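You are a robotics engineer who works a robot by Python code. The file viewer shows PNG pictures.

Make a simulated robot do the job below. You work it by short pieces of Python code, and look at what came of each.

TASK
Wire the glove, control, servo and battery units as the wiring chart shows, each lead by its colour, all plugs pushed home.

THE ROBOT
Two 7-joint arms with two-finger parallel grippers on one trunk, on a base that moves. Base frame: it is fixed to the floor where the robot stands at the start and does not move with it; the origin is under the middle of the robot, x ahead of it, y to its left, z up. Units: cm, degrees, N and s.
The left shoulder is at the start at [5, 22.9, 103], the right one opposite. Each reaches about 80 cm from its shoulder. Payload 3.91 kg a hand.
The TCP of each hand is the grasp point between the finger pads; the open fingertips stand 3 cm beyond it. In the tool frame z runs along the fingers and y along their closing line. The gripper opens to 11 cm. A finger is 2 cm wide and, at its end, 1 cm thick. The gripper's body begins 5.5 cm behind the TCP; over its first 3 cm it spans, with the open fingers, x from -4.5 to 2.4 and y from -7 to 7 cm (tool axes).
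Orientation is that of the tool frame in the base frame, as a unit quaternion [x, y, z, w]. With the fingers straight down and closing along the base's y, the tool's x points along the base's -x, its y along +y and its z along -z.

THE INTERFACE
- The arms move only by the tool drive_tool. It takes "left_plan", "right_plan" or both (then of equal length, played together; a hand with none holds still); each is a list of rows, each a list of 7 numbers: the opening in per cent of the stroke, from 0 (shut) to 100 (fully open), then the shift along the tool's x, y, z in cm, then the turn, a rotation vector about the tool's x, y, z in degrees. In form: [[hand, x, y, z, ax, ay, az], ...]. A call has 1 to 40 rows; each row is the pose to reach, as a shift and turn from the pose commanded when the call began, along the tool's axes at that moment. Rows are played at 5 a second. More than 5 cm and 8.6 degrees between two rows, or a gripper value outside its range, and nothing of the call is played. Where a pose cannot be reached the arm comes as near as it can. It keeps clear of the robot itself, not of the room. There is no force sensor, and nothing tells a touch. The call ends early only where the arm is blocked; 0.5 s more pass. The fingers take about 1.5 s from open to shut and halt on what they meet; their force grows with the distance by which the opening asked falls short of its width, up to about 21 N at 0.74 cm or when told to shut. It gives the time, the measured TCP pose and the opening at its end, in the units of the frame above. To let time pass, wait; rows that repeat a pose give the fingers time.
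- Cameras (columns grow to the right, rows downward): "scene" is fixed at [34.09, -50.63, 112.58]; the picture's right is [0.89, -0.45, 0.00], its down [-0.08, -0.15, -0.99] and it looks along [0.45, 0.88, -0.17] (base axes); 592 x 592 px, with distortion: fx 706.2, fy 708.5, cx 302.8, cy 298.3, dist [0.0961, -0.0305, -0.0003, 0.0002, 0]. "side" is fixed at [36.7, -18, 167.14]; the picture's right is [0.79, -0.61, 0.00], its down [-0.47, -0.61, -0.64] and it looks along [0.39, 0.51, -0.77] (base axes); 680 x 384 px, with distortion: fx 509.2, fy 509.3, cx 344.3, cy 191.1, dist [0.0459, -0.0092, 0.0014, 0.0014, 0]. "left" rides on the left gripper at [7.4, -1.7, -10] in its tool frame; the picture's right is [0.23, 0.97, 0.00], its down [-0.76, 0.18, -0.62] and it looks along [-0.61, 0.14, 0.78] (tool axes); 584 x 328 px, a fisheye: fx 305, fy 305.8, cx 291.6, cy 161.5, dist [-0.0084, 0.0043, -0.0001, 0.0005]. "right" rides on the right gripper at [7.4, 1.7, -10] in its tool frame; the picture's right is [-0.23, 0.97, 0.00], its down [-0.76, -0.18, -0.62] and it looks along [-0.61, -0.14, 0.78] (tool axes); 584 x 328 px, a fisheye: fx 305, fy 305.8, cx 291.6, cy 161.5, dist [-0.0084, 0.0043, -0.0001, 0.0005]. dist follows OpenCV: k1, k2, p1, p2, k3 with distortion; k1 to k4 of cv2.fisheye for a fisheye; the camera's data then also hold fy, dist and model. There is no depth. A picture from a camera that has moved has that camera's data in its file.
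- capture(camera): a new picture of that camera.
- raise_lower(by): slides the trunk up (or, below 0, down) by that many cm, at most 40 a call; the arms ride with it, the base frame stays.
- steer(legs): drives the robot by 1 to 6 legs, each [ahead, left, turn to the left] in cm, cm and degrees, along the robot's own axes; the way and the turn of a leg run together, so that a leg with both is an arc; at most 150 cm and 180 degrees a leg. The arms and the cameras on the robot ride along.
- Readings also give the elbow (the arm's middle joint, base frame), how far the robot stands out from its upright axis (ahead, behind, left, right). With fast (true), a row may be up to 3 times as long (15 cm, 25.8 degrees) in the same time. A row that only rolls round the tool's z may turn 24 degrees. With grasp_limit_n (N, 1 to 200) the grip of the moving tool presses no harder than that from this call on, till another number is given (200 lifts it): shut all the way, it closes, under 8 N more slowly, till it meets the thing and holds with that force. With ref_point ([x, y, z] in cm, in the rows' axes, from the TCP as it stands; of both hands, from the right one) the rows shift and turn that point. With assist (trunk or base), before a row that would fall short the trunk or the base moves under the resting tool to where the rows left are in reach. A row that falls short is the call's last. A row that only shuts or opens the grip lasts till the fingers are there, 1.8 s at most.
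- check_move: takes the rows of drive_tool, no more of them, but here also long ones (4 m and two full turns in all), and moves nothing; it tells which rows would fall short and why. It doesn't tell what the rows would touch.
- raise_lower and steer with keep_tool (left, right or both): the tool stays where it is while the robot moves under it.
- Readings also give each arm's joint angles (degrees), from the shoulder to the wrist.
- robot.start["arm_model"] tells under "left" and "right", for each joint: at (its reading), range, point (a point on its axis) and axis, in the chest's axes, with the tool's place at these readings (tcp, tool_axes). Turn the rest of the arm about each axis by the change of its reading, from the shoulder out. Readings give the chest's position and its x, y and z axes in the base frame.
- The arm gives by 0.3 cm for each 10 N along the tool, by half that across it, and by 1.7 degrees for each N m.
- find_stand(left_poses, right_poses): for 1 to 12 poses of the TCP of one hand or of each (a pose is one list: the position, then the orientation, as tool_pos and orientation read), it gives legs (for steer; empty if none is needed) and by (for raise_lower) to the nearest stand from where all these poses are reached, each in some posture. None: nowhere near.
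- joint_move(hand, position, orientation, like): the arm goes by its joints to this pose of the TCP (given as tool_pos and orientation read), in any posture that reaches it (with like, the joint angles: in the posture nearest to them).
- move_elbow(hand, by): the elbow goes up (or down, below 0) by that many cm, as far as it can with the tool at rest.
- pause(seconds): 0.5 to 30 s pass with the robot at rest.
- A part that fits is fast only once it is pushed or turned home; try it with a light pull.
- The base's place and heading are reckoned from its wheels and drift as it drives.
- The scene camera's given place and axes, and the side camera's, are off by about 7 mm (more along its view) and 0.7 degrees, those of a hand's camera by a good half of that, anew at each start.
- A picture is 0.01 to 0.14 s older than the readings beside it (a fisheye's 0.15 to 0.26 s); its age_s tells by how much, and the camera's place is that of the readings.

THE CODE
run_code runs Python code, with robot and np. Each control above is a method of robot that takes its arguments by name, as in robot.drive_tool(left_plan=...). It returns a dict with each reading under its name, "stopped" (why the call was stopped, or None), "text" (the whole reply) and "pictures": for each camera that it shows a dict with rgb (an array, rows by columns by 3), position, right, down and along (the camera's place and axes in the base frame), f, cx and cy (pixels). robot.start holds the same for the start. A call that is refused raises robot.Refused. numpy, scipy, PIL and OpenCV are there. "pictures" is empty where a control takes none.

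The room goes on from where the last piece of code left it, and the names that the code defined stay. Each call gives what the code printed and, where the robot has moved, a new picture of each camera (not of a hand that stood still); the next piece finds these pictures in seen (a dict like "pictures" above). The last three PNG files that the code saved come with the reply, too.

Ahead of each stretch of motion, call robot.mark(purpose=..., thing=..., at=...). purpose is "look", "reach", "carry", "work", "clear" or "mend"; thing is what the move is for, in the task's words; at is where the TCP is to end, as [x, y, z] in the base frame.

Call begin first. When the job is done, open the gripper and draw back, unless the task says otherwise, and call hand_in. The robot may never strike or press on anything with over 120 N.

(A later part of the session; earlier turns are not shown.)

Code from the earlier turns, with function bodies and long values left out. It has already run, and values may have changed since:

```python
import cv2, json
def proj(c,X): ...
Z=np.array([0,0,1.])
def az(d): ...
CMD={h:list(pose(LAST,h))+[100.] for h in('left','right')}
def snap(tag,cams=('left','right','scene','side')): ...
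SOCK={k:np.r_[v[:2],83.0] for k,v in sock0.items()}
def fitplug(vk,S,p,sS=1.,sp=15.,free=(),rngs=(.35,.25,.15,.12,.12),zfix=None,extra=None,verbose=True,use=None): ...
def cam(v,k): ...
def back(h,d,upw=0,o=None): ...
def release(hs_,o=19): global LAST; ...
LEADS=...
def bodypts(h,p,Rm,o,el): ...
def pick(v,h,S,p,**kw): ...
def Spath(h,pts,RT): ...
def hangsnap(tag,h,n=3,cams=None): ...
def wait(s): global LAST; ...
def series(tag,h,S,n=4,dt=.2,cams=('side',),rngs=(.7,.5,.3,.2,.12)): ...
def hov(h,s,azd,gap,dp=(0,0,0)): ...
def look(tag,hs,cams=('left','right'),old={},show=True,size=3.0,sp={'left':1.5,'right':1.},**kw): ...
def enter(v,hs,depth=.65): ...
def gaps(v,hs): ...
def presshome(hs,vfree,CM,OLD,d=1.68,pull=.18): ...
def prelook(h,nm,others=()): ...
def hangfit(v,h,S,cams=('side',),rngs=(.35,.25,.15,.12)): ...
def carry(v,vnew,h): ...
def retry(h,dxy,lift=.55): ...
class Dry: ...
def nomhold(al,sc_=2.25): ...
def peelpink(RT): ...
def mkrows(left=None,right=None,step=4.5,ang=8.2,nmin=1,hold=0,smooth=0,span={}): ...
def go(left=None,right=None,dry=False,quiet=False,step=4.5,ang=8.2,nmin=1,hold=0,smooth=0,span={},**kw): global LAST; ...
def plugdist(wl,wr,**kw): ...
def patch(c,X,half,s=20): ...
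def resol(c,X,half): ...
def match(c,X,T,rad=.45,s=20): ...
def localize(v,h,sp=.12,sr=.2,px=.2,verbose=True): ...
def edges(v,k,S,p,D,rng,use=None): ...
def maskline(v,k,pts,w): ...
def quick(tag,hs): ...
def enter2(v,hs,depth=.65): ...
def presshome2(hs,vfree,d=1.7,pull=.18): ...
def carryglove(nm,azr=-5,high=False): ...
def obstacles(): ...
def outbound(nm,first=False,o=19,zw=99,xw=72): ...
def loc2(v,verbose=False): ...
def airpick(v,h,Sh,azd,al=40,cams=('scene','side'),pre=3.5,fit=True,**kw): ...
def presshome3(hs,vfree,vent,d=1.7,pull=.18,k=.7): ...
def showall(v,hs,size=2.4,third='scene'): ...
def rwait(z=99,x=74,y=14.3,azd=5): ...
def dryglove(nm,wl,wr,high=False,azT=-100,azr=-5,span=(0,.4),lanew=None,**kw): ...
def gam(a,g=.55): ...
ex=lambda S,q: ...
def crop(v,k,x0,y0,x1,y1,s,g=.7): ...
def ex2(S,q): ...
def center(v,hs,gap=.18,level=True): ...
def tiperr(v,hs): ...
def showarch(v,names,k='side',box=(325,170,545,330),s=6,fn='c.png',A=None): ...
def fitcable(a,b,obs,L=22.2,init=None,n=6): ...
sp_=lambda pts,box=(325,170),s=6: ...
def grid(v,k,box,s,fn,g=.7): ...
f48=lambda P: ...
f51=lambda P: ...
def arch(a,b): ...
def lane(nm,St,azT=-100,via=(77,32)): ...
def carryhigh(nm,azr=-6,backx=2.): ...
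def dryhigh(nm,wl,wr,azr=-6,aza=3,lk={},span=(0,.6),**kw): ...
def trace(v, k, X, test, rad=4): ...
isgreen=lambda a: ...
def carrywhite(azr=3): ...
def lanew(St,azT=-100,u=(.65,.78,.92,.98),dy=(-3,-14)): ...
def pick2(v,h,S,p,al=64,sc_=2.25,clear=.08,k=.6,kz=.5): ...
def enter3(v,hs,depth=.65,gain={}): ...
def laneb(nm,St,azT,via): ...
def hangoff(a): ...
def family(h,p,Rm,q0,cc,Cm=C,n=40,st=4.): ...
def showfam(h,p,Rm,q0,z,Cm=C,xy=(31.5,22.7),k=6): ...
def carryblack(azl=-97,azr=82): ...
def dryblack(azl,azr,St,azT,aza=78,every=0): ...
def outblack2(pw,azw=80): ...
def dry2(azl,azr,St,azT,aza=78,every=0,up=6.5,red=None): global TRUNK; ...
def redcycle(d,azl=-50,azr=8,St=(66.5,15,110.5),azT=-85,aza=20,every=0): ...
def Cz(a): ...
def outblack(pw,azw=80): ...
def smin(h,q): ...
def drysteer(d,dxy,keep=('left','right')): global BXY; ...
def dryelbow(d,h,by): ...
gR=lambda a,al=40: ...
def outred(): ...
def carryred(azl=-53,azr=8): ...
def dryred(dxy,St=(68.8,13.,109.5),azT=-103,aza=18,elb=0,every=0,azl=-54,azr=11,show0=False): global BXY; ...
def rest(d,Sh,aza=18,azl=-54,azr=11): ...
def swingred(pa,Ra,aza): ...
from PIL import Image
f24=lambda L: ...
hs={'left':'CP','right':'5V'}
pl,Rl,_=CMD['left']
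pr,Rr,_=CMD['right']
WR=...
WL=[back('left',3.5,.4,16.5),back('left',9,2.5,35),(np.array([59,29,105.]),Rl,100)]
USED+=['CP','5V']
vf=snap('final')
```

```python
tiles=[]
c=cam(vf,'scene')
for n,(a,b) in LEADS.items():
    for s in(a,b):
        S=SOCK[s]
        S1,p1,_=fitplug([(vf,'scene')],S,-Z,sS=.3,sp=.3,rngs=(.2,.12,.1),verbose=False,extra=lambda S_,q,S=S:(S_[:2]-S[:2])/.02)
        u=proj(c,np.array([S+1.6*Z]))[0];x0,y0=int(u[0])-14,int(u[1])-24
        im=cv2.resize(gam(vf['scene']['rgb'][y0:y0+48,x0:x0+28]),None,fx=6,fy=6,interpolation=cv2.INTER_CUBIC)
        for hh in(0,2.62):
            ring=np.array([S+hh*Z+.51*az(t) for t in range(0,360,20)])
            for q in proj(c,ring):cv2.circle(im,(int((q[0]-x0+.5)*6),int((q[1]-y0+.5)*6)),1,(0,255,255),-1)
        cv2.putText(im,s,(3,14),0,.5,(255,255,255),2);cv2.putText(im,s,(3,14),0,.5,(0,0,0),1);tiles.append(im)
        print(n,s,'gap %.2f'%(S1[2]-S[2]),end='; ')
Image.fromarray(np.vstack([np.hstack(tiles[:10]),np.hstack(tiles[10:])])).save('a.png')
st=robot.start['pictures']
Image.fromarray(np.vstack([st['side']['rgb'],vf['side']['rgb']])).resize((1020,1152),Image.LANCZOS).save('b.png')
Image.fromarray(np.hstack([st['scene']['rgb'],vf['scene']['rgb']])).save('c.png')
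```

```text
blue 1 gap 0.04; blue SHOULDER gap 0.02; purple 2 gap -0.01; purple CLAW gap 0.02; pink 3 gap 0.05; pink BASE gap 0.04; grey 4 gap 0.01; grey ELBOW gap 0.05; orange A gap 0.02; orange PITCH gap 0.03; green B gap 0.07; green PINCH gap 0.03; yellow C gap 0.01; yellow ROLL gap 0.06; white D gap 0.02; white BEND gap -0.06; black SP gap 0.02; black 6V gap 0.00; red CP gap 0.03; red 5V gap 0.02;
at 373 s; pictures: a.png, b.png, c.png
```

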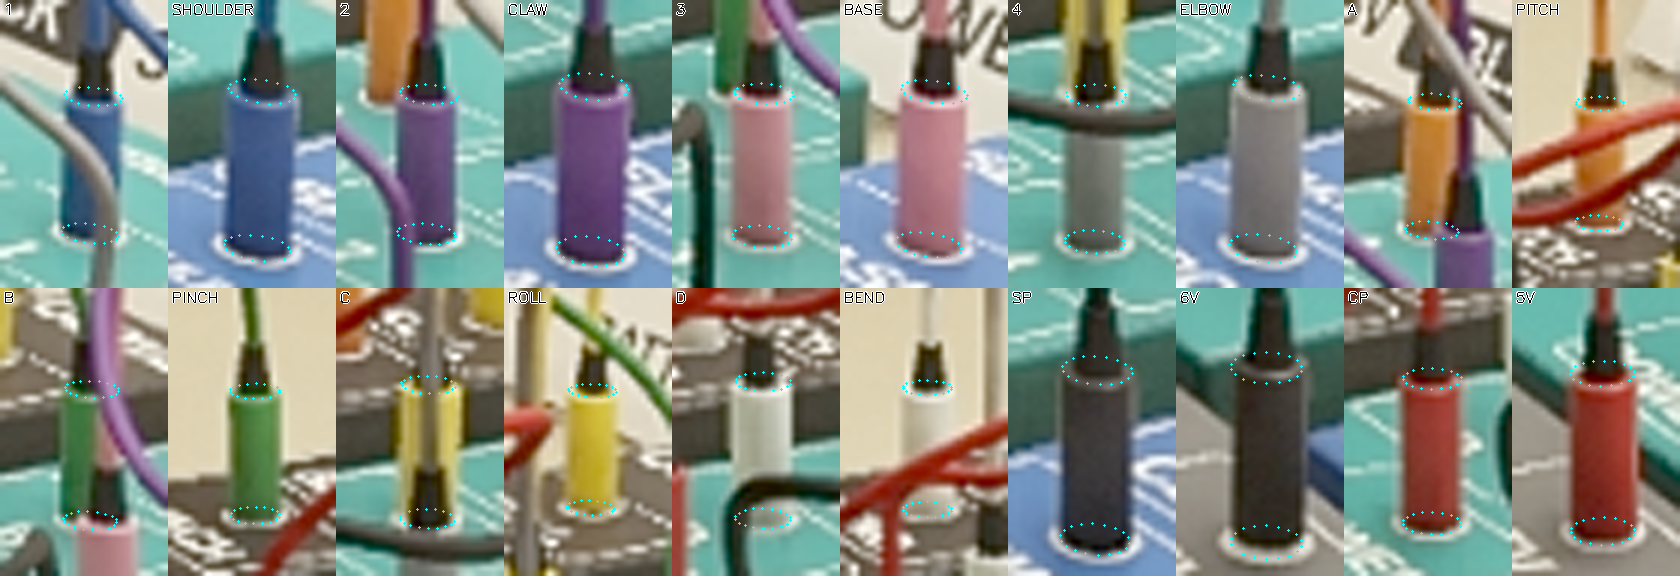

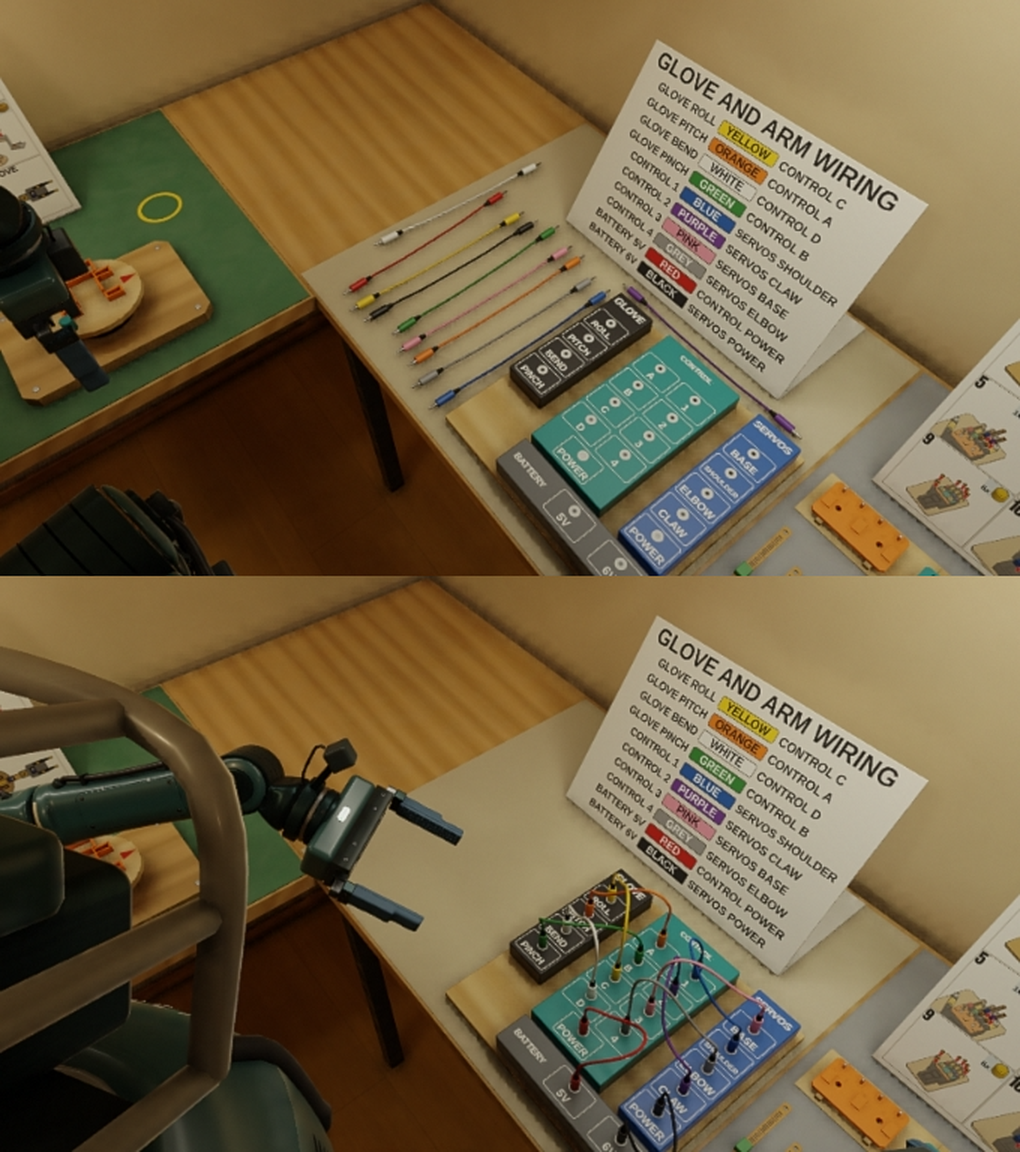

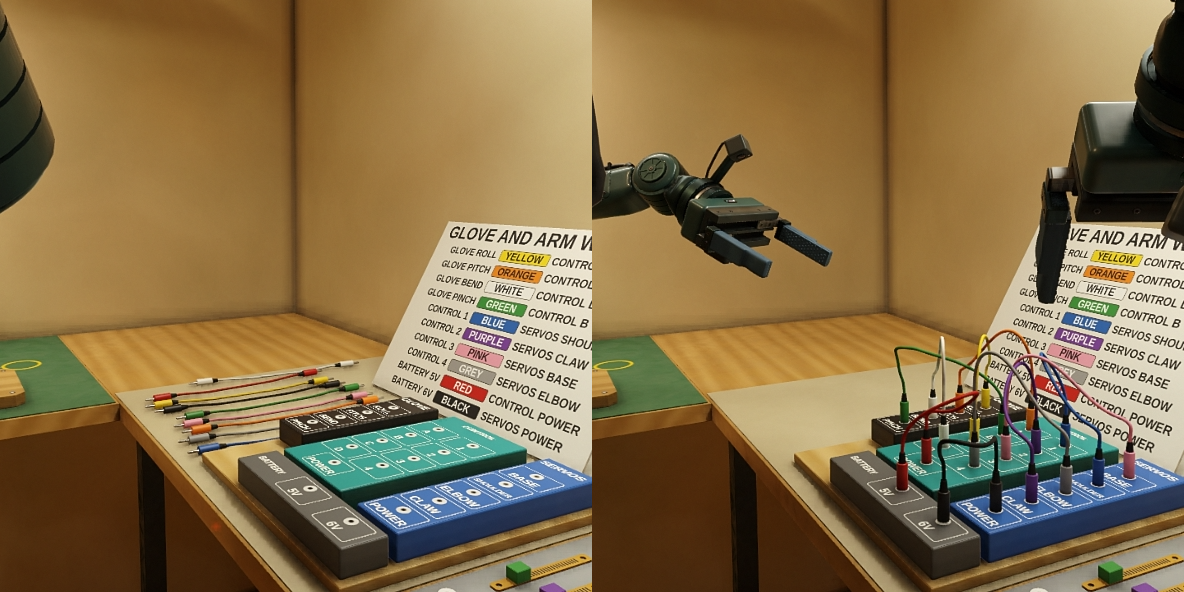

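Request:
hand_in()

```text
Handed in.
```

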